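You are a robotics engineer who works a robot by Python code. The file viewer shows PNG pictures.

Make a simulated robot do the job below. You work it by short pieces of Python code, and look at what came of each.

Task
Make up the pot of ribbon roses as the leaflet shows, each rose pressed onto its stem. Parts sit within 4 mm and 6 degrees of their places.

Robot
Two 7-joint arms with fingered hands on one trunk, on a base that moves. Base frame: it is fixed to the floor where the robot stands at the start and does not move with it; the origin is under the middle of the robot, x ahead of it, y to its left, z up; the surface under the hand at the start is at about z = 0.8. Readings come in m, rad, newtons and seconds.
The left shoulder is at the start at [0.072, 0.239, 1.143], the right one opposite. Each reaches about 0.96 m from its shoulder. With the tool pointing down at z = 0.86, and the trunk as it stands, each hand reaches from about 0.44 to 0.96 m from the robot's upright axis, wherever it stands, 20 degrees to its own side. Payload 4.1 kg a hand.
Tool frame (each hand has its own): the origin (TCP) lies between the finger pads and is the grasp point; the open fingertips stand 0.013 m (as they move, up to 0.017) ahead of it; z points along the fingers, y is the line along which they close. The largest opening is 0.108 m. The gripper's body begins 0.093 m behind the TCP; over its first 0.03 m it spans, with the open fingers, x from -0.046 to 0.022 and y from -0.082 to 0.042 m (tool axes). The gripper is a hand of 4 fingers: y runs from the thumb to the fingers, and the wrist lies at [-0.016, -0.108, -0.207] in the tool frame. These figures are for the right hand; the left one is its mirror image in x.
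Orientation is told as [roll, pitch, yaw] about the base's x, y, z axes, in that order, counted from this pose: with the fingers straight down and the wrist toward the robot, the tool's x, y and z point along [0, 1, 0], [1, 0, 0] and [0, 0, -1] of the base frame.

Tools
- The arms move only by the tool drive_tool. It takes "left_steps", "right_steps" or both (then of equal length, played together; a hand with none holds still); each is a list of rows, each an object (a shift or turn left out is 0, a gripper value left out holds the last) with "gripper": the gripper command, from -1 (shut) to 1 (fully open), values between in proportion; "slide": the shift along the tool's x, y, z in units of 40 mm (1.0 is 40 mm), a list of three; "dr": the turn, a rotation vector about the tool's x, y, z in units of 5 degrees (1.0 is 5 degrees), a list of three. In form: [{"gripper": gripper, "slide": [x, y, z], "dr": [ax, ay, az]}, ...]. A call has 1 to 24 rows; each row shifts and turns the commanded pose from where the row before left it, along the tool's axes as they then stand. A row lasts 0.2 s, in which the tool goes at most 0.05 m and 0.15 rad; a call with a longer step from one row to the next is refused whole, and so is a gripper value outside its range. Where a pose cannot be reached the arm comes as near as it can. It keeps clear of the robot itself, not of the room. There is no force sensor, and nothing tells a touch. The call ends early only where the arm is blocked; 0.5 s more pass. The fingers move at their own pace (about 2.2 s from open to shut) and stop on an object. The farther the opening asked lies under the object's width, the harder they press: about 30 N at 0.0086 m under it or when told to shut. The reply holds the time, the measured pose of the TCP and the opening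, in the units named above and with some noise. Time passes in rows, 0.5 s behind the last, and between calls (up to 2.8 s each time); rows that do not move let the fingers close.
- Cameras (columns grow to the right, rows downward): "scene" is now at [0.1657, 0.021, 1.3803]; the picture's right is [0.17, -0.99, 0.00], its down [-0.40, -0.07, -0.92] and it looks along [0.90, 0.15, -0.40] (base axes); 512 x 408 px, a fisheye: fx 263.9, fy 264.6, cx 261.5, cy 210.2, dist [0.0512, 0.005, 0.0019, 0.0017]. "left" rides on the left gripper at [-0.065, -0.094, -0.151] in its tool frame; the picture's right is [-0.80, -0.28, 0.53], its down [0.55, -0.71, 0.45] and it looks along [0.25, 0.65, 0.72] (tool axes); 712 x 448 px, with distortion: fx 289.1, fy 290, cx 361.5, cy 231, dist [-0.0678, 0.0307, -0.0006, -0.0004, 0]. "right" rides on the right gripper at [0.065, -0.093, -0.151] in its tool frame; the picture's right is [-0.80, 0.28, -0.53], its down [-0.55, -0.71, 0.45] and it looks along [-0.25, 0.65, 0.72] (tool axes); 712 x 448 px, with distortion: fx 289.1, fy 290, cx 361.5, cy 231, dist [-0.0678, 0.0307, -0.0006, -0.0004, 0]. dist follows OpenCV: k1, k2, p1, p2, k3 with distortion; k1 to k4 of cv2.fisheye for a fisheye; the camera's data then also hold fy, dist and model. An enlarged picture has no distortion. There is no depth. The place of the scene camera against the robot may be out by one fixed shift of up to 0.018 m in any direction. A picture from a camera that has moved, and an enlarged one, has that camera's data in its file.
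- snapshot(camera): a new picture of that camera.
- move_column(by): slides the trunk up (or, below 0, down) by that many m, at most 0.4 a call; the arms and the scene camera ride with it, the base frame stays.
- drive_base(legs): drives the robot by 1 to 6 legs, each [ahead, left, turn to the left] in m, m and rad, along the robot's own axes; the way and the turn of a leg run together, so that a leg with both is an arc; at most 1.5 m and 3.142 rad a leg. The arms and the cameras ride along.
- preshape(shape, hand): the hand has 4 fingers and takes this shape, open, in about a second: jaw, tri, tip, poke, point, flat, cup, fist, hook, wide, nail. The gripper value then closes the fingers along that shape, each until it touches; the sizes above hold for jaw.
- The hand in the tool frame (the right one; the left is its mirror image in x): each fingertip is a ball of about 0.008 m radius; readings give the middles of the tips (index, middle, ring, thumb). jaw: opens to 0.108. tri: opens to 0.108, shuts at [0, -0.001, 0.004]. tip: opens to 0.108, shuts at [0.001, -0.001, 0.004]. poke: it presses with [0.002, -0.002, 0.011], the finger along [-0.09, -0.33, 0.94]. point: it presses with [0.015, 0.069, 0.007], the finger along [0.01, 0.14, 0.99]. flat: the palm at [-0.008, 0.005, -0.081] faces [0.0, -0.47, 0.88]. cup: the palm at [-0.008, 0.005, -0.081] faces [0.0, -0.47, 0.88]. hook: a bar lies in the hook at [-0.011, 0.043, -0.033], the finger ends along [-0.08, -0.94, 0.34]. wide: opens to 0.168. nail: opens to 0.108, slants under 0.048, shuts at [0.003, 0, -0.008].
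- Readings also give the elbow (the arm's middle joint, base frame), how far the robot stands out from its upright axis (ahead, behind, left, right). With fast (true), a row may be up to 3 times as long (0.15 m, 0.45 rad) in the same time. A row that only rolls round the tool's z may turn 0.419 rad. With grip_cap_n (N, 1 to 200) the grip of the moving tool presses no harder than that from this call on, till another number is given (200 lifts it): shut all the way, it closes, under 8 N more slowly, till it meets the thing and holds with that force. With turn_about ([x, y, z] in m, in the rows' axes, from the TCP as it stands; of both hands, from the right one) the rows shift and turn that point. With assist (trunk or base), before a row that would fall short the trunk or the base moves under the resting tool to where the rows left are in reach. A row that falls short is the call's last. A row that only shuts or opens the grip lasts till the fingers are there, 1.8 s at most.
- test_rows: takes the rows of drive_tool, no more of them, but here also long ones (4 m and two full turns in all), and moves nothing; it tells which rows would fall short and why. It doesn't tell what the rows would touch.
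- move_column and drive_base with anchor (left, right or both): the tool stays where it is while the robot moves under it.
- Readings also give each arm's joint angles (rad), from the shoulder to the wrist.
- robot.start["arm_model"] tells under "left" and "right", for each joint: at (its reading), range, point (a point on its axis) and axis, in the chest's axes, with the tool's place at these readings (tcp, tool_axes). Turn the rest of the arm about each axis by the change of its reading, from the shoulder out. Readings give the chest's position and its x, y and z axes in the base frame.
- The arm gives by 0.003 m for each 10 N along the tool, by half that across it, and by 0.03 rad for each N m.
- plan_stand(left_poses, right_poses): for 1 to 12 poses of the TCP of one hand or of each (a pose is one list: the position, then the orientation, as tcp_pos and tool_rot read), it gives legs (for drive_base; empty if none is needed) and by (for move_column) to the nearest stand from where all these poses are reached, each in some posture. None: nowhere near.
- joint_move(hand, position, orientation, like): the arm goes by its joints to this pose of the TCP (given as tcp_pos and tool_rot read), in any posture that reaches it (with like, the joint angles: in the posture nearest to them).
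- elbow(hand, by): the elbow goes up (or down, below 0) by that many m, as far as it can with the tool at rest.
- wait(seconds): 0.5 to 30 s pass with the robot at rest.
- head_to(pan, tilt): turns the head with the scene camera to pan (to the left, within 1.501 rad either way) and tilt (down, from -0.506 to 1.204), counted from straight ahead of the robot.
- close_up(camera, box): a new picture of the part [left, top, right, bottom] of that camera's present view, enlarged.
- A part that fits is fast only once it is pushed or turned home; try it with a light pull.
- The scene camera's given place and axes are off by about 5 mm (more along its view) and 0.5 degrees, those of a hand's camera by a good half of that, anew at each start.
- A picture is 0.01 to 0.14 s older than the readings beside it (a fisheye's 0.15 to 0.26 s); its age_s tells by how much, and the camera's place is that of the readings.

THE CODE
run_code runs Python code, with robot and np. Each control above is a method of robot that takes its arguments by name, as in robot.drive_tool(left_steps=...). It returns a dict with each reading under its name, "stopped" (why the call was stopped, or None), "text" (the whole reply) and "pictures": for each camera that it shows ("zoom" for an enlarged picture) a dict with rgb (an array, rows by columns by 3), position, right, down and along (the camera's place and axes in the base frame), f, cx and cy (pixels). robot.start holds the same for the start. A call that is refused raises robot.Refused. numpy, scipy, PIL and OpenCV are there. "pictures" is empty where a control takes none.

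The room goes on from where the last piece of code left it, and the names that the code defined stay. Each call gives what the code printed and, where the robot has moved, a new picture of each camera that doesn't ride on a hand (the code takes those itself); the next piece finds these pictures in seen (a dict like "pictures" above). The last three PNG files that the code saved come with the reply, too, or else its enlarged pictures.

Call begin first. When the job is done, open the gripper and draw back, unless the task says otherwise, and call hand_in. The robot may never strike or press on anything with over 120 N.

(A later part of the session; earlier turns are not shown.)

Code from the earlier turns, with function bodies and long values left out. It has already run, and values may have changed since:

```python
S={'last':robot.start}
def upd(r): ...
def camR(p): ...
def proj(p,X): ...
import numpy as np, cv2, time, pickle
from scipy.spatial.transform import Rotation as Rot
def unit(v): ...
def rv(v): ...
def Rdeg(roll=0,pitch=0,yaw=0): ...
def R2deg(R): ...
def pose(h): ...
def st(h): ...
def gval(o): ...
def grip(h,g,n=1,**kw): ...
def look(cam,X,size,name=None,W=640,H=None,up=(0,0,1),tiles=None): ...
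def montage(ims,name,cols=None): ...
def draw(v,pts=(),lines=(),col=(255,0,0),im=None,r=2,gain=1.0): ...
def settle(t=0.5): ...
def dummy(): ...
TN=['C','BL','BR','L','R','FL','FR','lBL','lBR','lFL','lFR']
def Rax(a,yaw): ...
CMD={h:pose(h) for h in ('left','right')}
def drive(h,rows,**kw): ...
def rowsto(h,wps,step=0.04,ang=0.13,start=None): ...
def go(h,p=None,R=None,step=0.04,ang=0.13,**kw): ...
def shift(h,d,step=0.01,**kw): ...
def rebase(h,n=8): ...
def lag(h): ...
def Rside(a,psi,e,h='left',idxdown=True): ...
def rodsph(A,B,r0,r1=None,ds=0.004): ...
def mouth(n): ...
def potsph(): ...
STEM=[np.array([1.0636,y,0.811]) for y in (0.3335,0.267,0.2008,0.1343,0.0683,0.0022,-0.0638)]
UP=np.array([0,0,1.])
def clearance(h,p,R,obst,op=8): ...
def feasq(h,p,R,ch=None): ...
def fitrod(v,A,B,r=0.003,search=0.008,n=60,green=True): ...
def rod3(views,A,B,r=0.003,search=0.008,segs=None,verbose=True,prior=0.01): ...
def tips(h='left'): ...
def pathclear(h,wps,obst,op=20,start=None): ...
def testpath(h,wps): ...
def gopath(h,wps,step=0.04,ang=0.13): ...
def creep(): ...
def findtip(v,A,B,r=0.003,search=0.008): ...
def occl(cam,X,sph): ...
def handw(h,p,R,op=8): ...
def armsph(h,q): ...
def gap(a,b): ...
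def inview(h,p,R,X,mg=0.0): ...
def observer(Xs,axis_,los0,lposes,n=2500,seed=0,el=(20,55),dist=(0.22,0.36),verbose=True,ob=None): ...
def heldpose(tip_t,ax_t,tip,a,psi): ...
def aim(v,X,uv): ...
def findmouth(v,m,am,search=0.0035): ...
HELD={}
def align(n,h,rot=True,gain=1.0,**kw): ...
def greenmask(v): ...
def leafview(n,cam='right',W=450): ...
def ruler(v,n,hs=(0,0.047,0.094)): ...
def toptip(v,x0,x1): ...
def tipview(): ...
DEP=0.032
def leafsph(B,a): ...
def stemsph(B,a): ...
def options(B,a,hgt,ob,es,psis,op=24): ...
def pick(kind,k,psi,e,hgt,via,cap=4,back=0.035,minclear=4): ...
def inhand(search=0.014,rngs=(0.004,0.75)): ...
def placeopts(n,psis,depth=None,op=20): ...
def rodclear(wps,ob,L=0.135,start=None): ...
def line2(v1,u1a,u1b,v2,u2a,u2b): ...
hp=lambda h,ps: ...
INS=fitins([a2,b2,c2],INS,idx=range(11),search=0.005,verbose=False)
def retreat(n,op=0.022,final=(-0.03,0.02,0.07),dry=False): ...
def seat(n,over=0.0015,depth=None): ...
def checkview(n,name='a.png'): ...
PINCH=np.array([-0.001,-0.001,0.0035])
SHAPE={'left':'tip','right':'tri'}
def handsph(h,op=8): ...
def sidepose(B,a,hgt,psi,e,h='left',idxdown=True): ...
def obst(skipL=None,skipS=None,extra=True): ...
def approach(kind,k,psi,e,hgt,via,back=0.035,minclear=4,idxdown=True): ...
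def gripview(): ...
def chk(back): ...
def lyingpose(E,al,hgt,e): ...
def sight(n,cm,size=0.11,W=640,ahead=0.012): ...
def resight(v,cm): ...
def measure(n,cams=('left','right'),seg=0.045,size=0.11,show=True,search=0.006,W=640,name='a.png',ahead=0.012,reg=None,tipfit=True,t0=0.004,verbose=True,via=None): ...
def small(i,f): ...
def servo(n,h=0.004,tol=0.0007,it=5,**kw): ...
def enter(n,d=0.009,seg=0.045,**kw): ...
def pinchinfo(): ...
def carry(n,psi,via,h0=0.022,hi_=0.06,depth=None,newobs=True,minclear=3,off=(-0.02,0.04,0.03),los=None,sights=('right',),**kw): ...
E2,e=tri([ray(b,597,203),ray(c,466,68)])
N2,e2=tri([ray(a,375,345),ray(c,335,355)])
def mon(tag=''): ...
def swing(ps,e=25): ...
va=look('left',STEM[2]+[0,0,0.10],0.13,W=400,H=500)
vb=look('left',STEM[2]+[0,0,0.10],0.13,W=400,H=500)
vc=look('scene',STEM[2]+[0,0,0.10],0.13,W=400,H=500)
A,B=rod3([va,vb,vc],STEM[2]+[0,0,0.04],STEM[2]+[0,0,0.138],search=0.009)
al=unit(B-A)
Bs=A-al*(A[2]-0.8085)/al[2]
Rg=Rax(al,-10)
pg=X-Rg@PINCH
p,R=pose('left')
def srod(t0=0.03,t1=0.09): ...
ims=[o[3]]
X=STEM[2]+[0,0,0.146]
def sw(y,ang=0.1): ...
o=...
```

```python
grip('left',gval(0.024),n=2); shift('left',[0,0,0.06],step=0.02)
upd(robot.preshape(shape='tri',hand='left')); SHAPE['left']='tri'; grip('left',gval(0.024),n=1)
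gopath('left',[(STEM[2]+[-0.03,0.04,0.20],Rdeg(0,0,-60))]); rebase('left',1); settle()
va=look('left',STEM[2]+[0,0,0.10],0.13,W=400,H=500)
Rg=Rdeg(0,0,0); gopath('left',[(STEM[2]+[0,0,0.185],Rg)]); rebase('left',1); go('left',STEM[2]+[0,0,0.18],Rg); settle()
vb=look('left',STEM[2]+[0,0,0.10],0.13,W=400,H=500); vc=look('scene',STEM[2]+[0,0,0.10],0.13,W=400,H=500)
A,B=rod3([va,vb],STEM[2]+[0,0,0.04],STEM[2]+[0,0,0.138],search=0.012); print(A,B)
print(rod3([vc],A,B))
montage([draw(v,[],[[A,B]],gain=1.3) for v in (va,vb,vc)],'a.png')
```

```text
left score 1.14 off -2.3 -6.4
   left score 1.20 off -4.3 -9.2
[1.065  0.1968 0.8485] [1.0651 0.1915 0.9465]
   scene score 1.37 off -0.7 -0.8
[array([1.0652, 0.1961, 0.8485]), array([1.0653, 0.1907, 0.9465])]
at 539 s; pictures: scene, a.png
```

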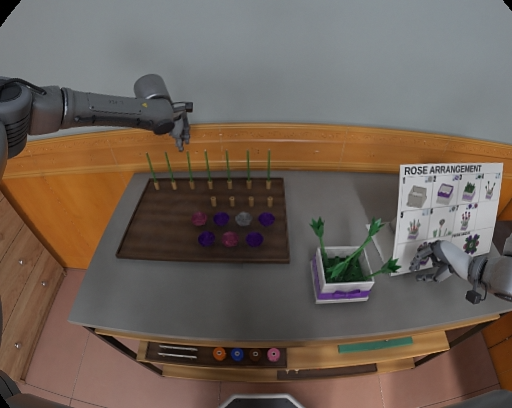

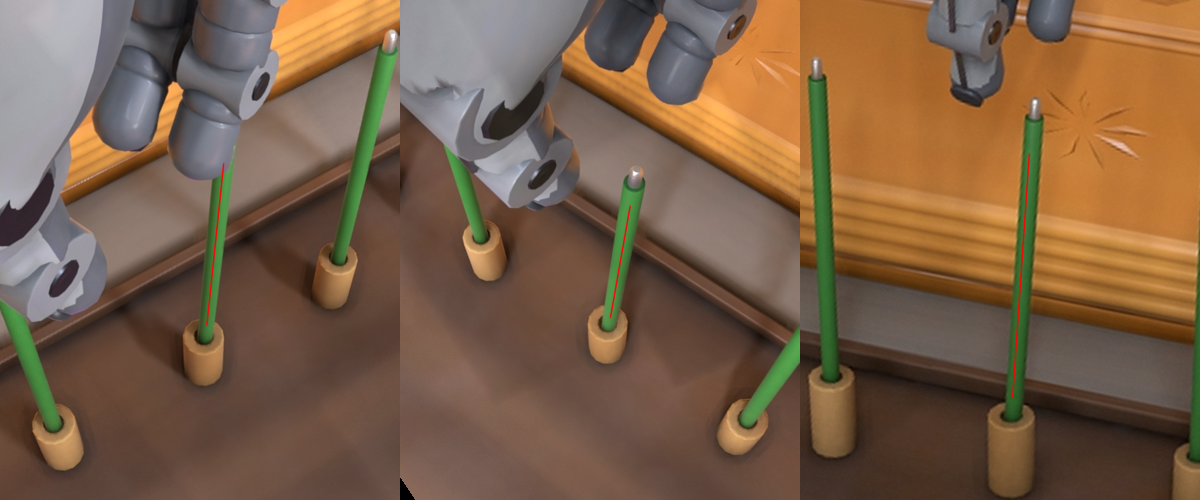

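```python
PINCH=np.array([0.0,0.0015,0.0035])
al=unit(B-A); Bs=A-al*(A[2]-0.8085)/al[2]; X=Bs+al*0.128
Rg=Rax(al,-10); pg=X-Rg@PINCH
go('left',pg+al*0.04,Rg); rebase('left',2); go('left',pg,Rg,step=0.008); print(lag('left'))
p,R=pose('left'); HELD.update(tip=R.T@(Bs-p),ax=R.T@al,kind='S')
def mon(tag=''):
    F=np.array(S['last']['left_fingertips'])*1000; print(tag,S['last']['time'],'I',F[0].round(1),'M',F[1].round(1),'T',F[3].round(1),'ring z',F[2,2].round(1))
o=srod(); print(o[:3]); ims=[o[3]]
grip('left',-1,n=3,grip_cap_n=4); o=srod(); print(o[:3],end=' '); mon('closed'); ims.append(o[3])
X=STEM[2]+[0,0,0.138]; go('left',X-Rdeg(0,0,-10)@PINCH,Rdeg(0,0,-10),step=0.003); print(srod()[:3],end=' '); mon('lift')
for i in range(3):
    sw(15); sw(-20); sw(-10); print(srod()[:3],end=' '); mon('swing')
for i in range(2):
    drive('left',rowsto('left',[(CMD['left'][0]+[0,0,0.008*k],CMD['left'][1]) for k in (1,0,1,0,1,0,1,0)])); o=srod(); print(o[:3],end=' '); mon('shake')
ims.append(o[3]); ims.append(look('scene',X,0.07,W=360,H=420))
montage([draw(v,gain=1.3) for v in ims],'a.png')
```

```text
[0.5 1.1 0.7]
(-1.09, -0.1, 1.1)
(-0.7, 0.0, 1.1) closed 543.3 I [-10.5   0.2   3.7] M [9.2 2.8 3. ] T [-2.  -4.5  2. ] ring z -64.8
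(-2.35, 1.2, 1.13) lift 544.8 I [-9.7  1.5  4.3] M [9.2 2.8 3. ] T [-2.  -4.5  2. ] ring z -65.4
(-2.32, 1.1, 1.14) swing 548.9 I [-9.3  0.4  4. ] M [9.8 1.1 2.7] T [-1.3 -3.6  1.7] ring z -68.3
(-2.8, 1.0, 1.14) swing 554.1 I [-9.5  1.4  4.2] M [9.8 1.1 2.7] T [-1.3 -3.6  1.7] ring z -68.3
(-5.35, 1.2, 1.14) swing 558.5 I [-8.4  3.1  3.6] M [9.8 1.1 2.7] T [-1.3 -3.6  1.7] ring z -68.3
(-2.14, 0.3, 1.14) shake 560.6 I [-9.   2.2  4.7] M [9.8 1.1 2.7] T [-2.3 -3.9  2.3] ring z -66.5
(-3.5, 0.6, 1.13) shake 562.7 I [-9.   2.2  4.7] M [9.8 1.1 2.7] T [-1.6 -3.1  1.7] ring z -66.6
at 563 s; pictures: scene, a.png
```

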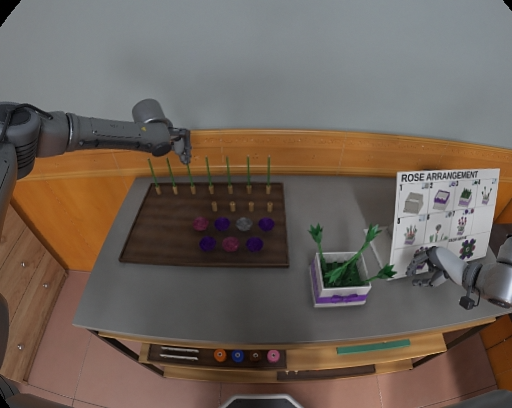

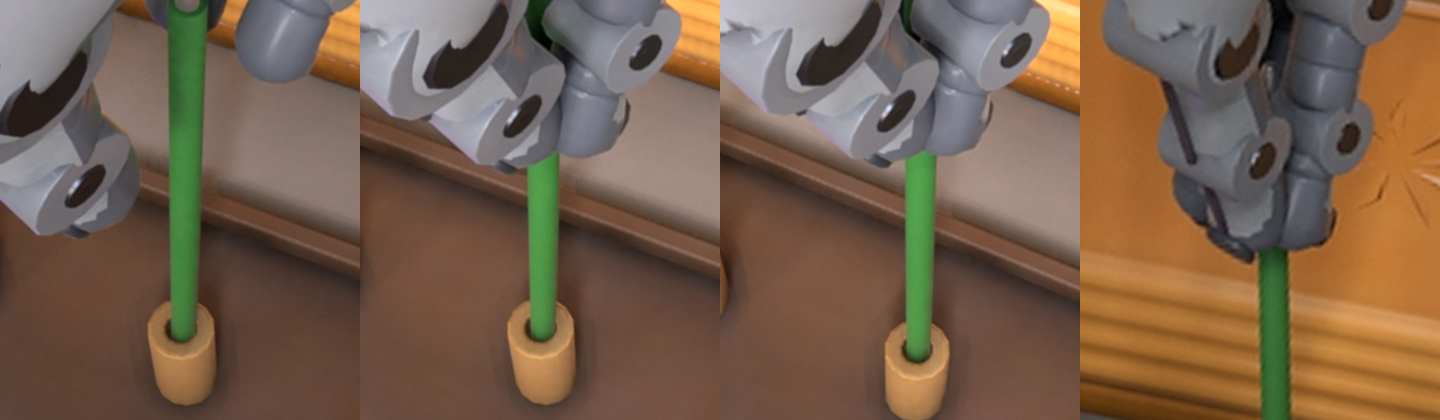

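```python
go('left',X-[0,0,0.010]-CMD['left'][1]@PINCH,step=0.004); grip('left',gval(0.022),n=2); shift('left',[-0.02,0,0.07],step=0.02)
for o in (0.006,0.005,0.004,0.0035,0.003,0.0025,0.002,0.001):
    grip('left',gval(0.016),grip_cap_n=200); r=grip('left',gval(o),n=3); F=np.array(r['left_fingertips'])*1000
    print(o,r['left_opening'],'fingers-thumb %.1f'%(F[:2,1].mean()-F[3,1]),end=' '); mon()
grip('left',gval(0.022))
dummy()
```

```text
0.006 0.006 fingers-thumb 21.7  568.6 I [-8.8 11.6  3.8] M [ 9.2 10.8  4.2] T [ -1.1 -10.5   3.6] ring z -59.4
0.005 0.0035 fingers-thumb 17.6  570.6 I [-9.   9.4  3.7] M [9.6 8.5 4.3] T [-0.8 -8.7  2.4] ring z -59.4
0.004 0.0047 fingers-thumb 20.4  572.4 I [-8.   9.2  3.6] M [8.7 9.8 5.3] T [ -1.3 -10.9   3. ] ring z -58.7
0.0035 0.0031 fingers-thumb 19.9  574.7 I [-9.9 10.1  4.8] M [8.6 9.6 4.4] T [ -1.  -10.    3.1] ring z -60.5
0.003 0.0044 fingers-thumb 17.8  576.8 I [-8.9  8.7  4.7] M [9.4 8.5 4.2] T [-0.8 -9.2  3.5] ring z -60.5
0.0025 0.0017 fingers-thumb 18.5  579.7 I [-8.5  8.4  3.3] M [8.9 9.1 3.5] T [-0.8 -9.8  3. ] ring z -60.5
0.002 0.0 fingers-thumb -1.4  582.0 I [-9.2  8.5  5.7] M [ 9.5 -7.7 -2. ] T [-2.7  1.8  0.5] ring z -65.2
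0.001 0.0 fingers-thumb -5.0  584.8 I [-11.4   6.1   5. ] M [ 11.5 -11.1  -4.9] T [-3.   2.5  0.6] ring z -65.8
at 586 s; pictures: scene, z.png
```

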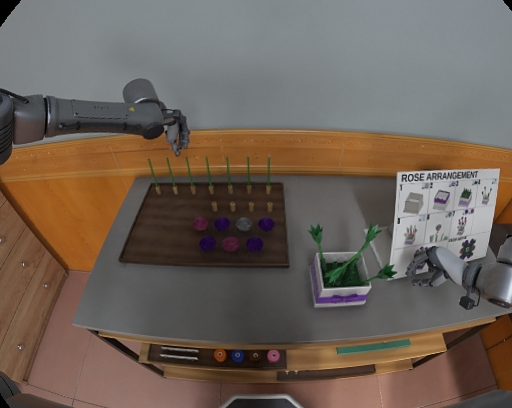

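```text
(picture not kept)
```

```python
X=STEM[2]+[0,0,0.128]; Rg=Rdeg(0,0,-10)
for cap in (1.0,2.0):
    go('left',X-Rg@PINCH+[0,0,0.04],Rg); rebase('left',1); go('left',X-Rg@PINCH,Rg,step=0.008)
    p,R=pose('left'); HELD.update(tip=R.T@(STEM[2]-p),ax=R.T@UP,kind='S'); print('cap',cap,srod()[:3])
    grip('left',-1,n=1,grip_cap_n=cap); mon('closed')
    for i in range(2): settle(1); mon()
    o=srod(); print(o[:3])
    X=STEM[2]+[0,0,0.138]; go('left',X-Rg@PINCH,Rg,step=0.003); print(srod()[:3],end=' '); mon('lift')
    for i in range(2):
        sw(15); sw(-20); sw(-10); o=srod(); print(o[:3],end=' '); mon('swing')
    ims=(ims if cap>1 else [])+[o[3],look('scene',X,0.07,W=360,H=420)]
    X=STEM[2]+[0,0,0.128]; go('left',X-Rg@PINCH,Rg,step=0.004); grip('left',gval(0.022),n=2)
montage([draw(v,gain=1.3) for v in ims],'a.png')
```

```text
cap 1.0 (-1.8, 0.0, 1.12)
closed 589.7 I [-8.7  4.   3.6] M [10.3  4.2  4.4] T [-1.3 -7.6  2.6] ring z -60.2
 590.7 I [-8.7  4.   3.6] M [10.3  4.2  4.4] T [-1.7 -9.6  3.1] ring z -62.0
 591.7 I [-8.7  4.   3.6] M [10.3  4.2  4.4] T [-1.7 -9.6  3.1] ring z -62.0
(-0.09, 0.9, 1.11)
(0.26, 1.0, 1.13) lift 592.7 I [-8.7  4.   3.6] M [10.3  4.2  4.4] T [-1.7 -9.6  3.1] ring z -62.0
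(-0.97, 0.3, 1.13) swing 596.8 I [-8.7  4.   3.6] M [10.3  4.2  4.4] T [-1.7 -9.6  3.1] ring z -62.0
(0.51, 0.2, 1.13) swing 600.8 I [-8.7  4.   3.6] M [10.3  4.2  4.4] T [-1.7 -9.6  3.1] ring z -62.0
cap 2.0 (-3.56, -0.6, 1.14)
closed 606.5 I [-9.8  2.5  5. ] M [9.8 6.8 4.6] T [-0.9 -5.8  2.3] ring z -61.1
 607.5 I [-9.2  2.3  4.2] M [9.  6.1 5.5] T [-0.4 -6.1  4.2] ring z -63.8
 608.5 I [-9.2  2.3  4.2] M [9.  6.1 5.5] T [-0.4 -6.1  4.2] ring z -63.8
(-1.32, 0.7, 1.14)
(-1.89, 1.0, 1.14) lift 609.8 I [-9.2  2.3  4.2] M [8.6 6.  4.5] T [-0.6 -4.8  4.1] ring z -63.8
(-1.68, 0.7, 1.14) swing 613.9 I [-9.2  2.3  4.2] M [8.8 5.3 4.7] T [-0.6 -4.8  4.1] ring z -63.8
(-1.39, 0.9, 1.14) swing 618.0 I [-9.2  2.3  4.2] M [8.8 5.3 4.7] T [-2.3 -5.5  4.4] ring z -63.8
at 620 s; pictures: scene, a.png
```

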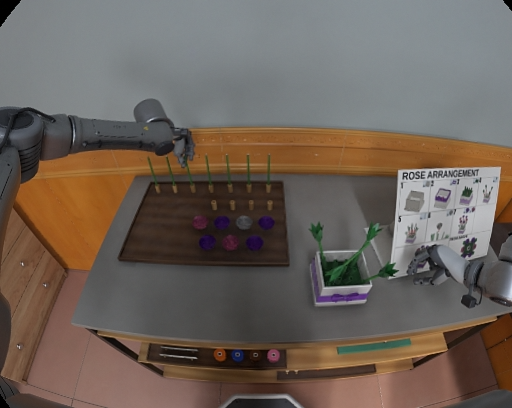

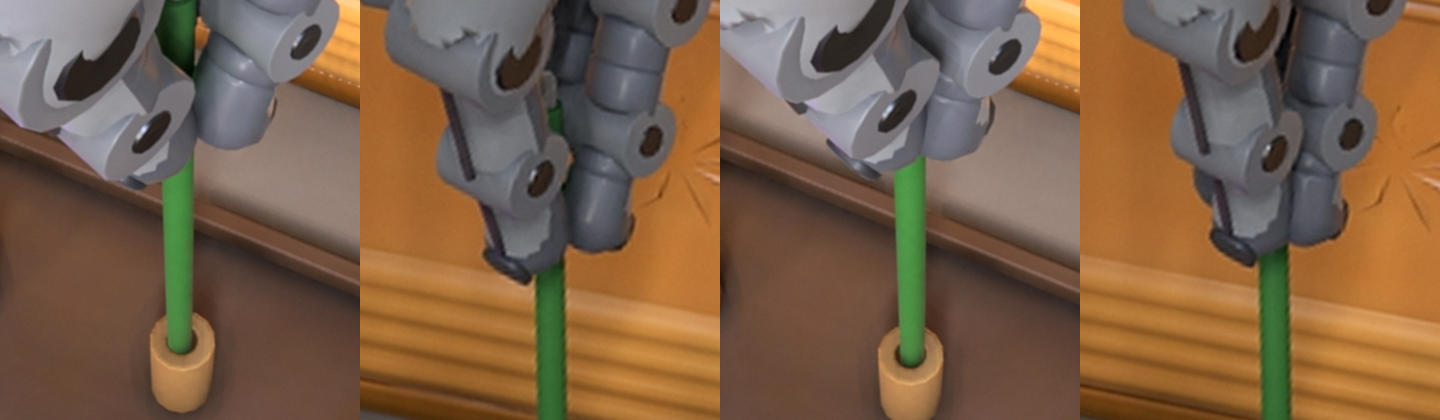

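```python
shift('left',[0,0,0.06],step=0.02); upd(robot.preshape(shape='tip',hand='left')); SHAPE['left']='tip'; grip('left',gval(0.022))
PINCH=np.array([-0.001,-0.001,0.0025])
gopath('left',[(STEM[2]+[-0.03,0.04,0.20],Rdeg(0,0,-60))]); rebase('left',1); settle()
va=look('left',STEM[2]+[0,0,0.10],0.13,W=400,H=500); vc=look('scene',STEM[2]+[0,0,0.10],0.13,W=400,H=500)
A,B=rod3([va,vc],STEM[2]+[0,0,0.04],STEM[2]+[0,0,0.135],search=0.012); print(A,B)
Rg=Rside(UP,-10,25); X=B.copy(); pg=X-Rg@PINCH
wps=[([0.99,0.22,1.02],Rside(UP,0,50)),(pg-Rg[:,2]*0.035,Rg)]; print(pathclear('left',wps,obst(),22))
gopath('left',wps); rebase('left',1); go('left',pg-Rg[:,2]*0.015,Rg,step=0.01); rebase('left',2); go('left',pg,Rg,step=0.008)
p,R=pose('left'); HELD.update(tip=R.T@(STEM[2]-p),ax=R.T@unit(B-STEM[2]),kind='S'); print(srod(0.012,0.05)[:3])
def mon(tag=''):
    F=np.array(S['last']['left_fingertips'])*1000; print(tag,S['last']['time'],'gap %.1f'%np.linalg.norm(F[0]-F[3]),'I',F[0].round(1),'M',F[1].round(1),'T',F[3].round(1))
grip('left',-1,n=3,grip_cap_n=1.5); print(srod(0.012,0.05)[:3],end=' '); mon('closed')
X=STEM[2]+[0,0,0.145]; go('left',X-Rg@PINCH,Rg,step=0.003); print(srod(0.012,0.05)[:3],end=' '); mon('lift')
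def sw(ps,e=25,ang=0.1):
    R=Rside(UP,ps,e); go('left',X-R@PINCH,R,ang=ang)
for i in range(4):
    sw(10); sw(-25); sw(-10); o=srod(0.012,0.05); print(o[:3],end=' '); mon('swing')
montage([o[3],look('scene',X,0.07,W=360,H=420)],'a.png')
go('left',X-[0,0,0.010]-CMD['left'][1]@PINCH,step=0.004); grip('left',gval(0.022),n=2);
```

```text
left score 1.16 off -0.8 3.5
   scene score 1.37 off -3.0 -0.3
[1.066  0.1985 0.8485] [1.0682 0.2022 0.9435]
[42, 20]
(1.14, 0.8, 1.26)
(1.76, 1.0, 1.27) closed 633.5 gap 19.6 I [-1.6  7.   5. ] M [  9.1  -3.7 -52.1] T [ -0.3 -12.4   2.4]
(-0.38, -0.7, 1.25) lift 634.7 gap 18.9 I [-1.1  6.3  4.9] M [  9.7  -4.2 -53.7] T [ -0.3 -12.4   2.4]
(1.15, -1.2, 1.26) swing 638.9 gap 18.9 I [-2.2  6.3  4.1] M [  9.7  -4.2 -53.7] T [ -0.3 -12.4   2.4]
(-2.0, -0.7, 1.24) swing 643.4 gap 17.0 I [-2.2  6.3  4.1] M [  9.7  -4.2 -53.7] T [ -1.3 -10.6   2.3]
(-1.29, -1.4, 1.24) swing 649.4 gap 15.4 I [-2.4  4.7  3.6] M [  9.7  -4.2 -53.7] T [ -1.3 -10.6   2.3]
(0.02, -1.3, 1.26) swing 654.2 gap 15.4 I [-2.4  4.7  3.6] M [  9.7  -4.2 -53.7] T [ -1.3 -10.6   2.3]
at 656 s; pictures: scene, a.png
```

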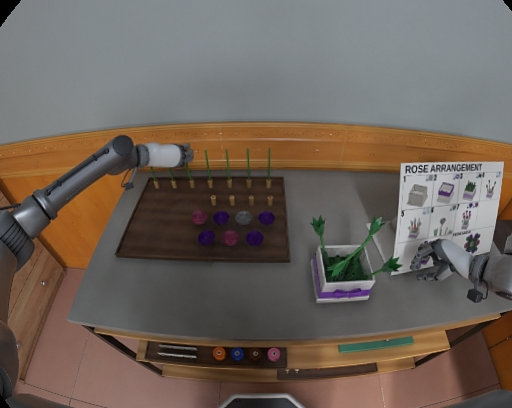

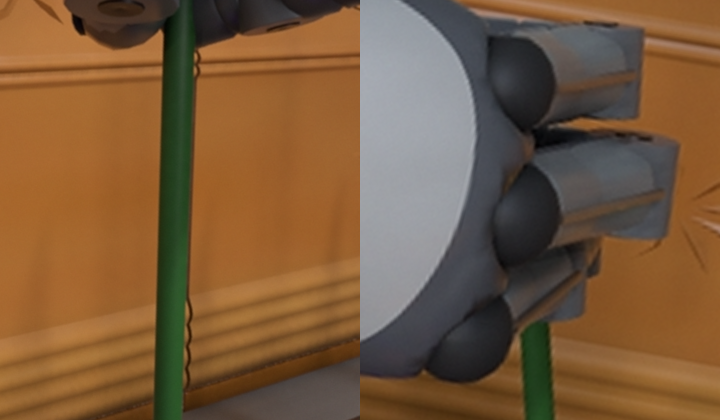

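```python
def trial(closefn,tag,zoff=0.002):
    global X,PINCH
    PINCH=np.array([-0.001,-0.001,zoff]); Rg=Rside(UP,-10,25)
    go('left',STEM[2]+[0,0,0.135]-Rg[:,2]*0.04+[0,0,0.0],Rg); go('left',STEM[2]+[-0.035,0.03,0.16],Rside(UP,-25,25)); rebase('left',1); settle()
    va=look('left',STEM[2]+[0,0,0.09],0.13,W=400,H=500); vc=look('scene',STEM[2]+[0,0,0.08],0.13,W=400,H=500)
    A,B=rod3([va,vc],STEM[2]+[0,0,0.04],STEM[2]+[0,0,0.135],search=0.012,segs=[(0,0.9),(0,0.6)],verbose=False); print(tag,B)
    pg=B-Rg@PINCH; go('left',pg-Rg[:,2]*0.03,Rg); rebase('left',1); go('left',pg-Rg[:,2]*0.012,Rg,step=0.01); rebase('left',2); go('left',pg,Rg,step=0.008)
    p,R=pose('left'); HELD.update(tip=R.T@(STEM[2]-p),ax=R.T@unit(B-STEM[2]),kind='S'); print(srod(0.012,0.05)[:3])
    closefn(); print(srod(0.012,0.05)[:3],end=' '); mon('closed')
    X=STEM[2]+[0,0,0.153]; go('left',X-Rg@PINCH,Rg,step=0.003); print(srod(0.012,0.05)[:3],end=' '); mon('lift')
    for i in range(4):
        sw(10); sw(-25); sw(-10); o=srod(0.012,0.05); print(o[:3],end=' '); mon('swing')
    v=look('scene',STEM[2]+[0,0,0.14],0.09,W=360,H=420)
    go('left',X-[0,0,0.018]-CMD['left'][1]@PINCH,step=0.004); grip('left',gval(0.022),n=2); return [o[3],v]
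ims=trial(lambda:grip('left',gval(0.003),n=3,grip_cap_n=200),'position 3mm')
ims+=trial(lambda:grip('left',-1,n=3,grip_cap_n=1.5),'cap 1.5')
montage(ims,'a.png')
```

```text
position 3mm [1.0594 0.2008 0.9435]
(-0.65, 0.9, 1.33)
(-0.88, 0.9, 1.32) closed 664.0 gap 15.2 I [-2.3  6.4  4.4] M [  8.7  -2.4 -57.6] T [-1.3 -8.7  2.9]
(-2.57, 1.0, 1.31) lift 665.9 gap 16.7 I [-1.2  7.7  4.1] M [  8.6  -2.4 -63.4] T [-1.3 -8.9  2.3]
(0.04, 1.6, 1.2) swing 670.3 gap 18.3 I [-0.6  8.4  4.6] M [  8.6  -4.3 -52.9] T [-0.6 -9.8  2.5]
(-3.25, 1.1, 1.34) swing 674.8 gap 18.3 I [-0.6  8.4  4.6] M [  8.6  -4.3 -52.9] T [-0.6 -9.8  2.5]
(-4.36, 0.5, 1.29) swing 679.4 gap 20.2 I [-1.7  8.8  5.3] M [  9.7  -4.2 -50.5] T [ -0.8 -11.3   3.1]
(-3.66, 0.9, 1.32) swing 683.8 gap 20.2 I [-1.7  8.8  5.3] M [  9.7  -4.2 -50.5] T [ -0.8 -11.3   3.1]
cap 1.5 [1.0595 0.2015 0.9435]
(1.52, 0.5, 1.27)
(1.8, 0.6, 1.28) closed 694.1 gap 20.2 I [-1.3  7.5  4.7] M [  8.9  -4.  -54.2] T [  0.1 -12.6   3.2]
(1.19, 1.4, 1.28) lift 696.0 gap 20.2 I [-1.3  7.5  4.7] M [  8.9  -4.  -54.2] T [  0.1 -12.6   3.2]
(1.85, 1.7, 1.29) swing 700.3 gap 19.7 I [-1.3  7.5  4.7] M [  8.9  -4.  -54.2] T [  0.6 -12.1   3.2]
(-0.43, 1.2, 1.29) swing 706.4 gap 18.0 I [-2.1  6.7  4.4] M [  8.9  -4.  -54.2] T [ -0.5 -11.2   3.2]
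(0.05, 1.1, 1.31) swing 712.0 gap 16.4 I [-2.3  5.   4.5] M [  8.9  -4.  -54.2] T [ -0.5 -11.2   3.2]
(0.62, 1.2, 1.3) swing 716.5 gap 16.4 I [-2.3  5.   4.5] M [  8.9  -4.  -54.2] T [ -0.5 -11.2   3.2]
at 719 s; pictures: scene, a.png
```

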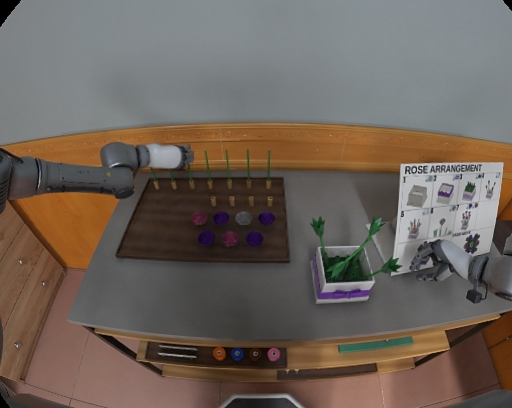

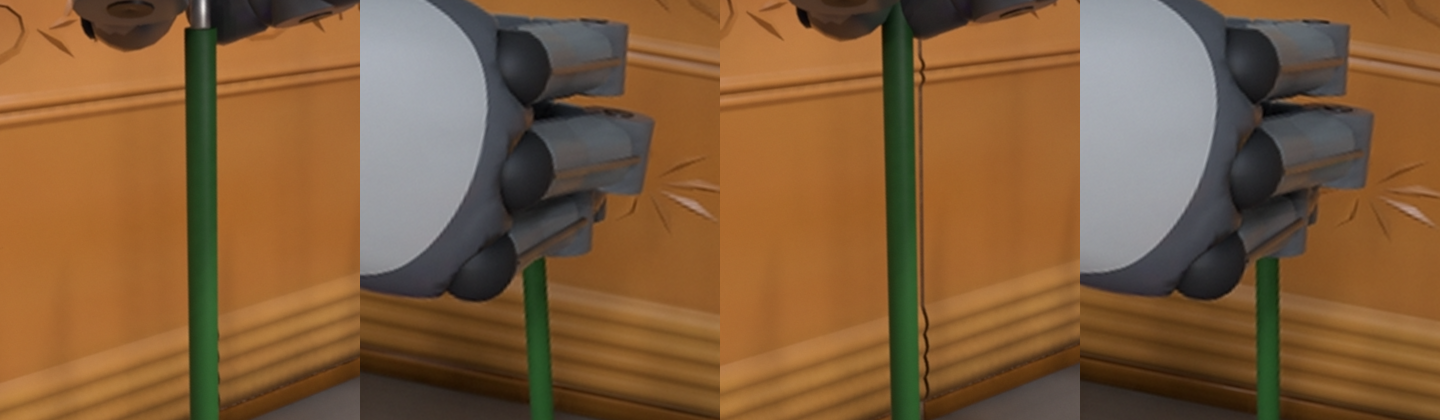

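```python
PINCH=np.array([-0.001,-0.001,0.0032])
al=unit(N2-E2)
def gpose(E,al,hgt,e,roll):
    e=np.radians(e); ax_t=np.array([np.cos(e),0,-np.sin(e)]); ut=np.array([np.sin(e),0,np.cos(e)]); u=rv(al*np.radians(roll))@unit(-UP+al[2]*al)
    R=np.array([u,np.cross(al,u),al]).T@np.array([ut,np.cross(ax_t,ut),ax_t]); return E+al*hgt-R@PINCH,R
ob=obst(extra=False); cl=leafsph(E2,al)[22:]
HELD.update(kind='L')
m,am=mouth('lFL')
for e in (18,24):
  for roll in (-45,-30,-15,0,15,30,45):
    p,R=gpose(E2,al,0.064,e,roll); HELD.update(tip=R.T@(E2-p),ax=R.T@al); q=feasq('left',p,R)
    print(e,roll,R2deg(R).round(),'clear %.0f'%(clearance('left',p,R,ob,20)*1000),'cluster %.0f'%(gap(handw('left',p,R,20),cl)*1000),None if q is None else q.round(1),
      [round(np.degrees(Rot.from_matrix(R.T@heldpose(HELD['tip'],HELD['ax'],m,am,ps)[1]).magnitude())) for ps in (40,0,-40,-80)])
dummy()
```

```text
18 -45 [-56. -38.  56.] clear 5 cluster 13 [ 0.3 -0.3 -1.3  1.3 -1.4 -1.6  2.2] [105, 120, 142, 167]
18 -30 [-51. -26.  46.] clear 6 cluster 13 [ 0.2 -0.3 -1.2  1.5 -1.3 -1.4  2.1] [109, 128, 151, 176]
18 -15 [-48. -13.  38.] clear 8 cluster 13 [ 0.1 -0.3 -1.1  1.7 -1.  -1.4  1.9] [115, 136, 160, 174]
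18 0 [-47.   0.  30.] clear 10 cluster 13 [ 0.1 -0.3 -1.   1.8 -0.7 -1.4  1.7] [122, 145, 170, 164]
18 15 [-48.  13.  23.] clear -1 cluster 13 [ 0.4 -0.1 -1.   2.  -0.3 -1.5  1.9] [130, 154, 180, 155]
18 30 [-51.  26.  15.] clear -17 cluster 13 [ 0.6  0.1 -1.   2.   0.2 -1.5  2.1] [139, 163, 171, 145]
18 45 [-56.  38.   4.] clear -18 cluster 13 [ 0.7  0.3 -1.1  2.   0.6 -1.2  2.3] [148, 173, 161, 137]
24 -45 [-62. -38.  56.] clear 5 cluster 8 [ 0.1 -0.3 -1.1  1.3 -1.6 -1.4  2.3] [105, 120, 142, 167]
24 -30 [-57. -26.  46.] clear 6 cluster 8 [ 0.  -0.3 -1.1  1.5 -1.4 -1.2  2.1] [109, 128, 151, 176]
24 -15 [-54. -13.  38.] clear 8 cluster 8 [ 0.  -0.3 -1.1  1.7 -1.1 -1.2  1.9] [115, 136, 160, 174]
24 0 [-53.   0.  30.] clear 10 cluster 8 [ 0.  -0.3 -1.   1.8 -0.8 -1.2  1.8] [122, 145, 170, 164]
24 15 [-54.  13.  23.] clear 4 cluster 8 [ 0.3 -0.1 -1.   2.  -0.3 -1.4  1.9] [130, 154, 180, 155]
24 30 [-57.  26.  15.] clear -11 cluster 8 [ 0.5  0.1 -1.   2.   0.1 -1.4  2.1] [139, 163, 171, 145]
24 45 [-62.  38.   4.] clear -11 cluster 8 [ 0.6  0.3 -1.   2.   0.5 -1.2  2.3] [148, 173, 161, 137]
at 719 s; pictures: z.png
```

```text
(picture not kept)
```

```python
pg,Rg=gpose(E2,al,0.064,22,0); HELD.update(tip=Rg.T@(E2-pg),ax=Rg.T@al); z=Rg[:,2]; u=unit(-UP+al[2]*al)
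p,R=CMD['left']
app=[(p-R[:,2]*0.06+[0,0,0.02],R),([0.85,0.05,1.07],Rdeg(0,0,-40)),([0.70,-0.18,1.05],Rdeg(-30,0,15)),(pg-u*0.07,Rg),(pg-u*0.03,Rg)]
print(pathclear('left',app,obst(),22),testpath('left',app+[(pg,Rg)]))
for ps in (30,15,0,-20,-50):
    hp=lambda h:heldpose(HELD['tip'],HELD['ax'],m+am*h,am,ps)
    way=[(pg,Rg),(pg+[0,0,0.10],Rg),([0.69,-0.10,1.03],Rg),([0.68,-0.11,1.02],hp(0)[1]),hp(0.06),hp(-DEP)]
    print(ps,pathclear('left',way,ob,10,start=(pg,Rg)),rodclear(way[1:-1],ob,start=(pg+[0,0,0.003],Rg)),testpath('left',app[1:3]+way))
dummy()
```

```text
[7, 54, 63, 26, 17] True
Traceback (most recent call last):
  File "code115", line 9, in <module>
    print(ps,pathclear('left',way,ob,10,start=(pg,Rg)),rodclear(way[1:-1],ob,start=(pg+[0,0,0.003],Rg)),testpath('left',app[1:3]+way))
                                                                                                        ~~~~~~~~^^^^^^^^^^^^^^^^^^^^^
Refused: the rows must be a list of 1 to 24 entries
at 719 s; pictures: scene
```

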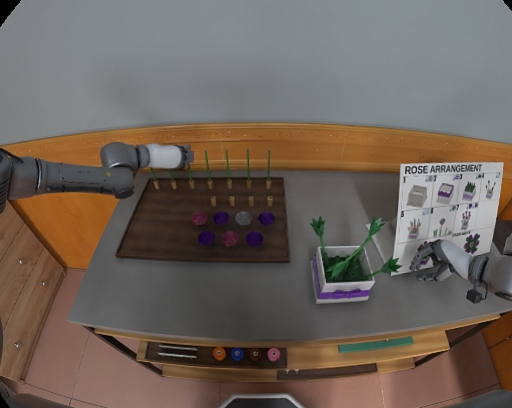

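```python
def testpath(h,wps,quiet=False):
    for st_,an in ((0.1,0.3),(0.2,0.6),(0.5,1.2)):
        rows=rowsto(h,wps,step=st_,ang=an)
        if len(rows)<=24: break
    tx=robot.test_rows(**{h+'_steps':rows})['text']; ok=tx.startswith('every')
    if not ok and not quiet: print(tx[:260])
    return ok
gopath('left',app,step=0.035); rebase('left',1); go('left',*app[-1]); settle(); st('left')
X=E2+al*0.04
a=look('left',X,0.13,W=520,H=500); b=look('right',X,0.13,W=520,H=500); c=look('scene',X,0.13,W=520,H=500)
montage([draw(v,tips()[[0,3]],[[E2,E2+al*0.085]],gain=1.3) for v in (a,b,c)],'a.png')
for ps in (30,15,0,-20,-50):
    hp=lambda h:heldpose(HELD['tip'],HELD['ax'],m+am*h,am,ps)
    way=[(pg,Rg),(pg+[0,0,0.10],Rg),([0.69,-0.10,1.03],Rg),([0.68,-0.11,1.02],hp(0)[1]),hp(0.06),hp(-DEP)]
    print(ps,pathclear('left',way,ob,10,start=(pg,Rg)),rodclear(way[1:-1],ob,start=(pg+[0,0,0.003],Rg)),testpath('left',way))
```

```text
left p [ 0.6969 -0.2338  0.9391] rpy [-51.05  -0.34  30.48] open 0.023 q [0.922, 0.131, -1.524, 2.046, -0.18, -1.819, 2.663] t 727.5
left hand would fall short: row 13 (row 13: the arm would meet the robot's body; short by 0.008 m and 0.0 rad; another posture of the arm reaches the last pose; with assist the robot looks for a place from which the rows are in reach)
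left fingertips at the la
30 [7, 15, 41, 72, 71, 14] [4, 41, 42, 49] False
15 [7, 15, 41, 73, 72, 7] [4, 41, 45, 49] True
0 [7, 15, 41, 74, 74, -2] [4, 41, 48, 49] True
-20 [7, 15, 41, 76, 76, -7] [4, 41, 48, 49] True
-50 [7, 15, 41, 76, 74, 1] [4, 41, 48, 49] True
at 728 s; pictures: scene, a.png
```

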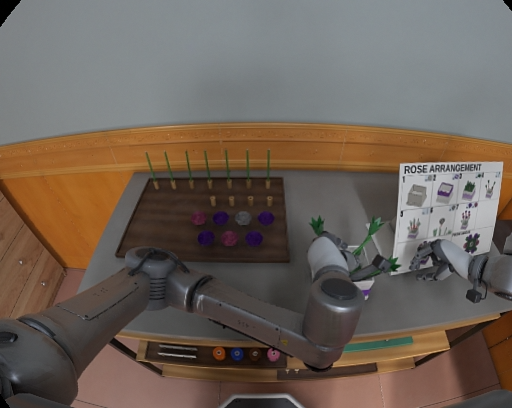

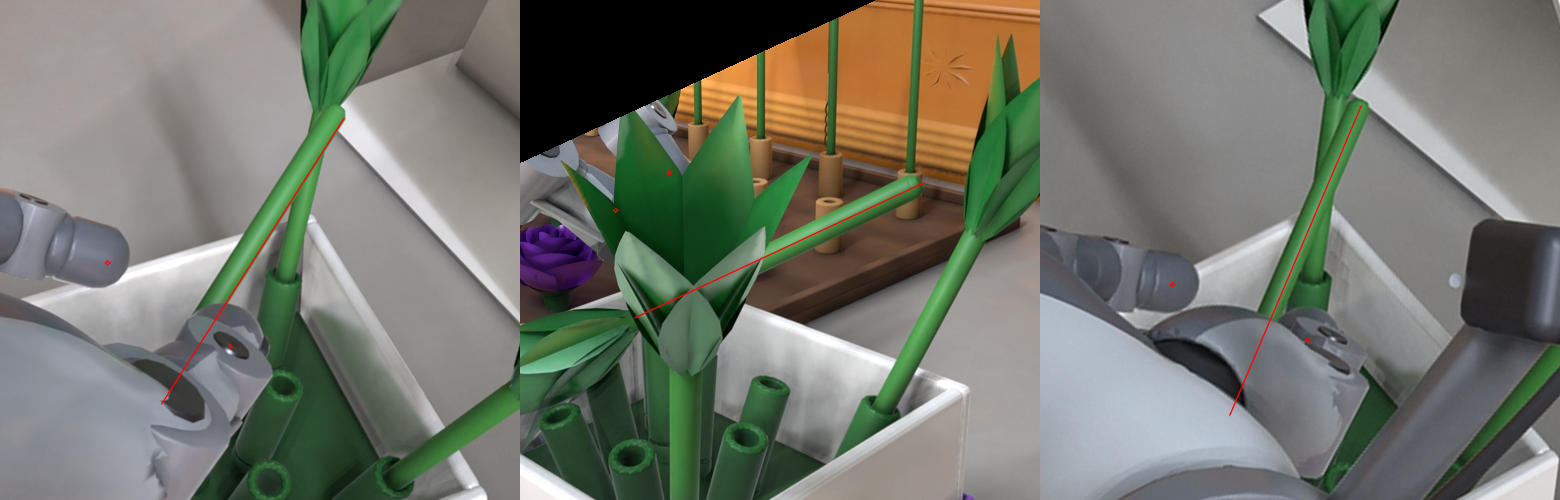

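```python
def regview(cm,idx,size=0.11,X=None,thr=0.6):
    v=look(cm,INS[0]+[0,0,0.045] if X is None else X,size,W=600,H=600)
    D=[];
    for i in idx:
        m_,a_=mouth(TN[i]); uv=proj(v,m_)[0]
        if min(uv)<25 or max(uv)>575: continue
        u,s,d=findmouth(v,m_,a_,0.004); D.append((s,TN[i],d,u,m_))
    D=[d for d in D if d[0]>0.95]; print(cm,[(d[1],round(d[0],2),d[2].round(1).tolist()) for d in D])
    if not D: return np.eye(3)
    med=np.median([d[2] for d in D],0); D=[d for d in D if np.linalg.norm(d[2]-med)<0.9] or D[:1]
    return Rot.from_matrix([camR(aim(v,d[4],d[3]))@camR(v).T for d in D]).mean().as_matrix()
def turned(v,Q):
    q=dict(v); q['right'],q['down'],q['along']=(Q@camR(v)).T; return q
Qs=[regview(cm,[2,4,5,6]) for cm in ('left','right','scene')]
V=[turned(v,Q) for v,Q in zip((a,b,c),Qs)]
A,B=rod3(V,E2+al*0.004,E2+al*0.045,search=0.005,segs=[(0,1),(0,0.9),(0,1)]); al2=unit(B-A); E3,q=findtip(V[0],A-al2*0.004,B); print(E3,al2,q,E3+al2*0.066,E2+al*0.066)
mC,aC=mouth('C'); t=(mC-E3)@al2; print('over C at',t,E3+al2*t-mC)
montage([draw(v,[E3+al2*0.066],[[E3,E3+al2*0.085]],gain=1.3) for v in V],'a.png')
```

```text
left [('R', 1.24, [-1.5, -2.6]), ('FR', 1.32, [-1.6, -2.7])]
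right [('BR', 1.14, [-0.1, 0.3]), ('R', 1.33, [-0.0, 0.6]), ('FL', 1.24, [-0.2, 0.3]), ('FR', 1.35, [-0.3, 0.5])]
scene []
   left score 0.99 off 0.0 0.0
   right score 1.19 off -0.7 -0.3
   scene score 0.90 off -0.4 -0.9
[ 0.7333 -0.296   0.9434] [-0.4304  0.7532 -0.4974] 0.642975926399231 [ 0.7049 -0.2463  0.9106] [ 0.7043 -0.2459  0.9103]
over C at 0.07959778420578115 [-0.0008  0.0031  0.0053]
at 728 s; pictures: a.png
```

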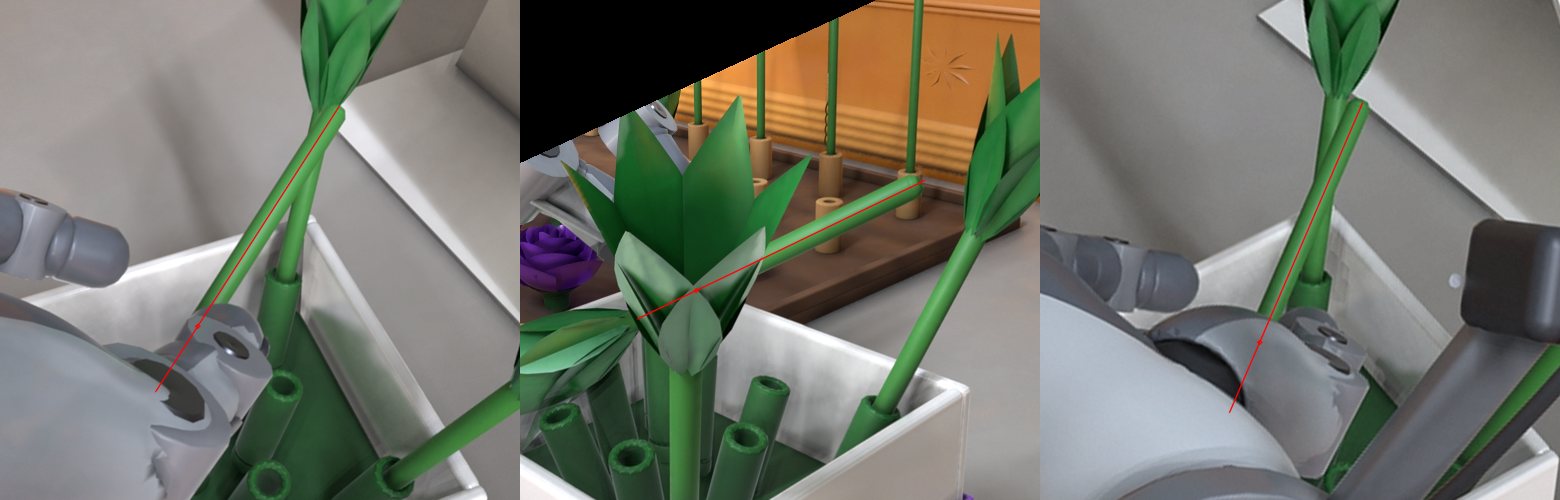

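```python
PINCH=np.array([-0.001,-0.001,0.0028]); al=al2; E2=E3+al*0.001
dl=(1.55*a['right']+2.65*a['down'])/1000; print(dl)
pg,Rg=gpose(E2,al,0.065,25,0); u=unit(-UP+al[2]*al); X=E2+al*0.065
go('left',pg-dl-u*0.015,Rg,step=0.008); rebase('left',3); go('left',pg-dl,Rg,step=0.005); print(lag('left'))
for i in range(3):
    p,R=pose('left'); HELD.update(tip=R.T@(p+R@PINCH-al*0.065-p),ax=R.T@al); o=srod(0.014,0.05); print(o[:3])
    if abs(o[0])<0.7: break
    s=unit(np.cross(al,p+R@PINCH-o[3]['position'])); shift('left',s*o[0]*0.0008)
i0=draw(o[3],tips()[[0,3]],gain=1.3); Q=regview('left',[2,4,6])
grip('left',-1,n=3,grip_cap_n=1.5); o=srod(0.014,0.05); print(o[:3],end=' '); mon('closed')
shift('left',[0,0,0.012],step=0.003); o2=srod(0.014,0.05); print(o2[:3],end=' '); mon('lift')
montage([i0,draw(o[3],gain=1.3),draw(o2[3],gain=1.3),look('right',X+[0,0,0.012],0.12,W=420,H=420)],'a.png')
```

```text
[-0.0024 -0.0007 -0.0018]
[1.1 1.1 0.7]
(1.94, 0.3, 1.16)
(-0.4, 0.0, 1.13)
left [('FR', 1.3, [-1.6, -1.8])]
(-0.69, -0.7, 1.14) closed 731.7 gap 20.9 I [-1.1  8.6  3.5] M [  9.6  -3.8 -54.2] T [ -0.8 -12.3   3.9]
(-0.48, 1.4, 1.29) lift 733.0 gap 20.9 I [-1.1  8.6  3.5] M [  9.6  -3.8 -54.2] T [ -0.8 -12.3   3.9]
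at 733 s; pictures: scene, a.png
```

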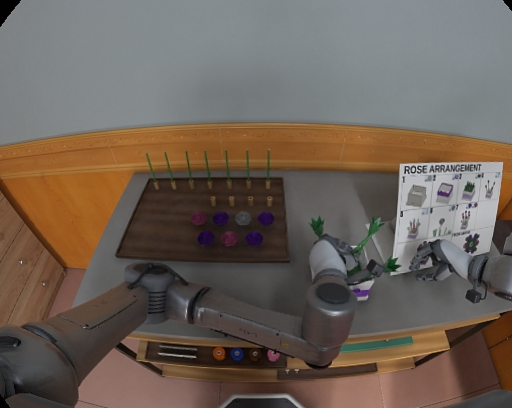

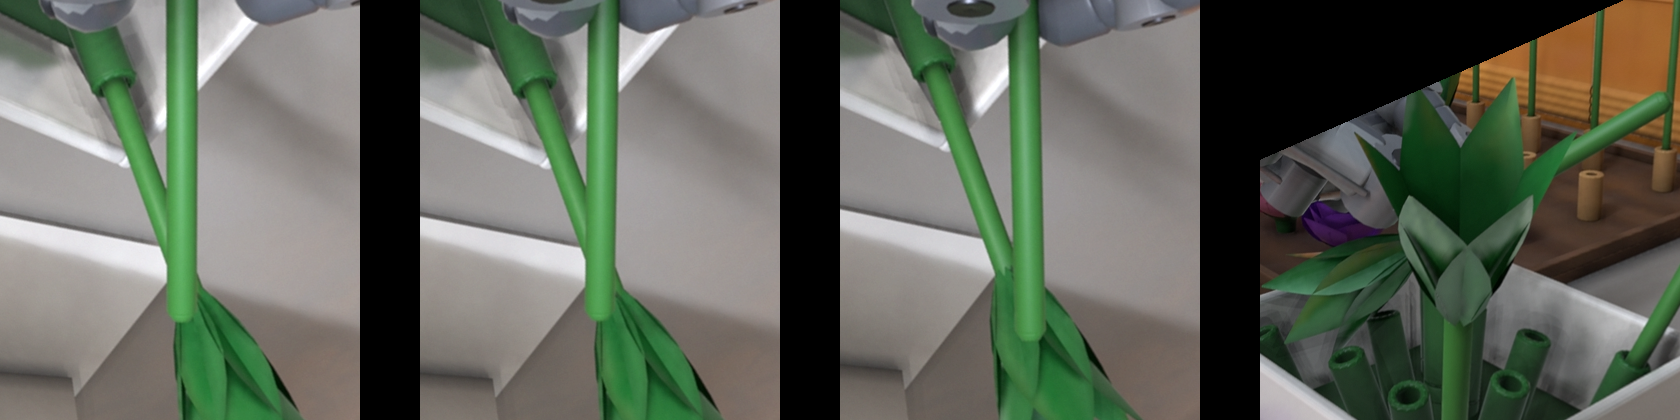

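```python
drive('left',[{'gripper':-1},{},{}],grip_cap_n=3); print(srod(0.014,0.05)[:3],end=' '); mon('cap3')
shift('left',[0,0,0.02],step=0.005); o=srod(0.014,0.05); print(o[:3],end=' '); mon('lift')
p,R=pose('left'); A=p+R@HELD['tip']; ax=R@HELD['ax']
a=look('left',A+ax*0.04,0.13,W=520,H=500); b=look('right',A+ax*0.05,0.15,W=520,H=500)
montage([draw(v,[],[[A,A+ax*0.085]],gain=1.3) for v in (a,b)],'a.png')
```

```text
(-0.78, 0.9, 1.27) cap3 733.8 gap 17.8 I [-0.9  7.1  3.9] M [ 10.5  -3.5 -57. ] T [ -0.6 -10.7   3.3]
(0.32, 1.0, 1.24) lift 735.1 gap 17.8 I [-0.9  7.1  3.9] M [ 10.5  -3.5 -57. ] T [ -0.6 -10.7   3.3]
at 735 s; pictures: scene, a.png
```

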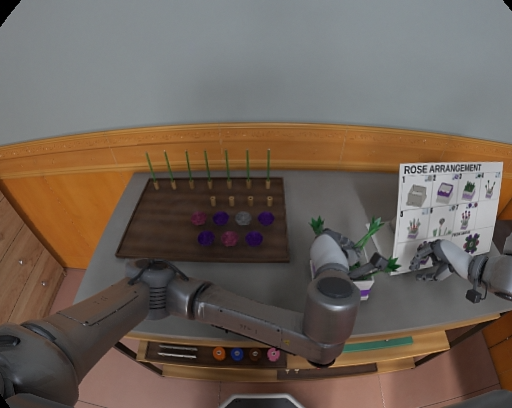

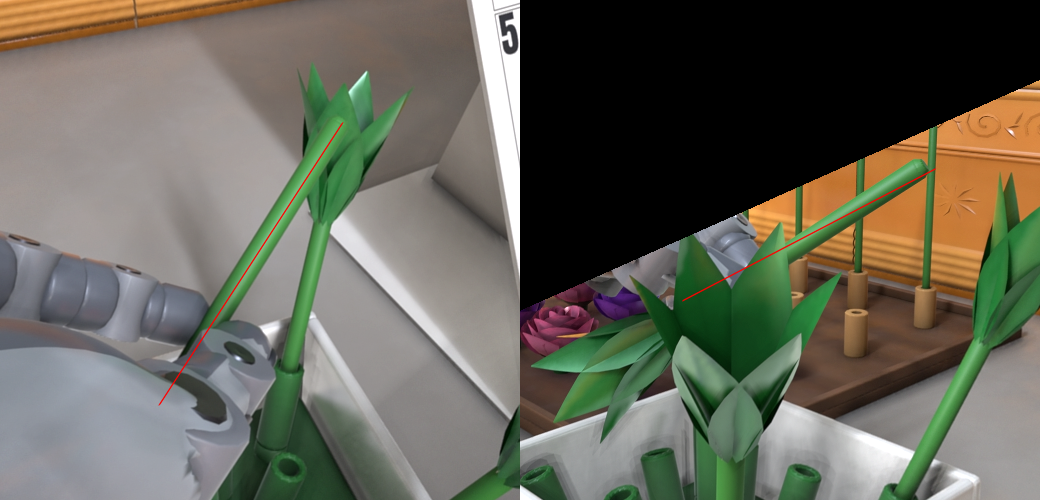

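```python
EXTRA=[]
tp,ax,e=line2(a,(339,118),(215,310),b,(404,163),(275,240)); ax=-ax; print(tp,ax,e); HELD.update(tip=R.T@(tp-p),ax=R.T@ax); pinchinfo()
hp=lambda h:heldpose(HELD['tip'],HELD['ax'],m+am*h,am,15)
Rf=hp(0)[1]; p,R=CMD['left']; w=Rot.from_matrix(R.T@Rf).as_rotvec(); print(np.degrees(np.linalg.norm(w)))
P1=np.array([0.68,-0.07,0.99])
way=[(p+[-0.005,0,0.075],R),([0.66,-0.12,1.02],R),(P1,R)]+[(P1,R@rv(w*k/4)) for k in (1,2,3,4)]+[hp(0.05),hp(0.02),hp(-DEP)]
print(pathclear('left',way,obst(),10),rodclear(way[:-1],obst()),testpath('left',way))
for wp in way[:7]:
    gopath('left',[wp],step=0.015,ang=0.08); print(srod(0.014,0.05)[:3],end=' '); mon()
dummy()
```

```text
[ 0.732  -0.291   0.9797] [-0.3939  0.7404 -0.5446] [0.0006403871332383059, 0.0006403871332381726]
pinch gap 17.8 at 63.7 rod from pinch [-0.2  2.  -0.3] axis [ 0.93  0.02 -0.38]
136.44853207887678
[19, 50, 81, 91, 90, 88, 85, 74, 53, 4] [11, 44, 67, 55, 53, 56, 70, 39, 13] True
(-0.21, 1.1, 1.19)  736.8 gap 19.2 I [-1.7  8.5  4.1] M [ 10.5  -3.5 -57. ] T [ -0.6 -10.7   3.3]
(-0.13, 1.4, 0.95)  739.1 gap 19.2 I [-1.7  8.5  4.1] M [ 10.5  -3.5 -57. ] T [ -0.6 -10.7   3.3]
(0.08, 1.8, 1.33)  740.6 gap 19.2 I [-1.7  8.5  4.1] M [ 10.5  -3.5 -57. ] T [ -0.6 -10.7   3.3]
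(-1.3, 2.5, 1.23)  742.7 gap 19.2 I [-1.7  8.5  4.1] M [ 10.5  -3.5 -57. ] T [ -0.6 -10.7   3.3]
(0.52, 2.7, 1.24)  744.8 gap 19.2 I [-1.7  8.5  4.1] M [ 10.5  -3.5 -57. ] T [ -0.6 -10.7   3.3]
(0.93, 2.7, 1.33)  746.9 gap 19.2 I [-1.7  8.5  4.1] M [ 10.5  -3.5 -57. ] T [ -0.6 -10.7   3.3]
(0.99, 1.6, 1.43)  749.0 gap 19.2 I [-1.7  8.5  4.1] M [ 10.5  -3.5 -57. ] T [ -0.6 -10.7   3.3]
at 749 s; pictures: scene, z.png
```

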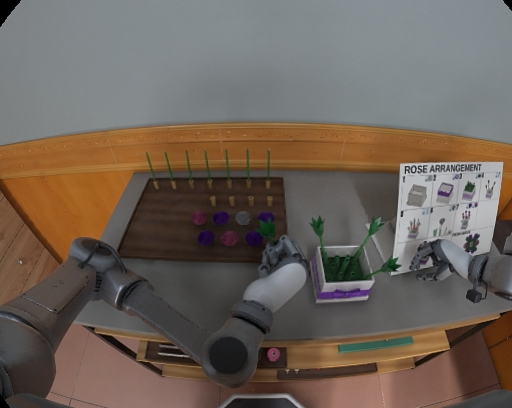

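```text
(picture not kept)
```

```python
i0=sight('lFL','right')
gopath('left',way[7:9],step=0.015); rebase('left',1); go('left',*way[8]); mon()
measure('lFL',search=0.008,seg=0.026); pinchinfo()
```

```text
sight right 0.94 [-0.2 -0.1]
 752.0 gap 19.2 I [-1.7  8.5  4.1] M [ 10.5  -3.5 -57. ] T [ -0.6 -10.7   3.3]
   ['left 0.05 [ 4.3 -2.9]', 'right 0.86 [-0.2 -0.1]']
   left score 1.47 off 5.6 5.8
   right score 1.15 off 6.1 4.4
   tip [(-1.5, 0.98), (-2.3, 0.93)]
tip above mouth 16.4 mm, sideways [-4.   5.7 -2.6] |7.44| tilt 4.4 
pinch gap 19.2 at 65.3 rod from pinch [ 0.8 -4.5  1.8] axis [ 0.95  0.05 -0.31]
at 752 s; pictures: scene, a.png
```

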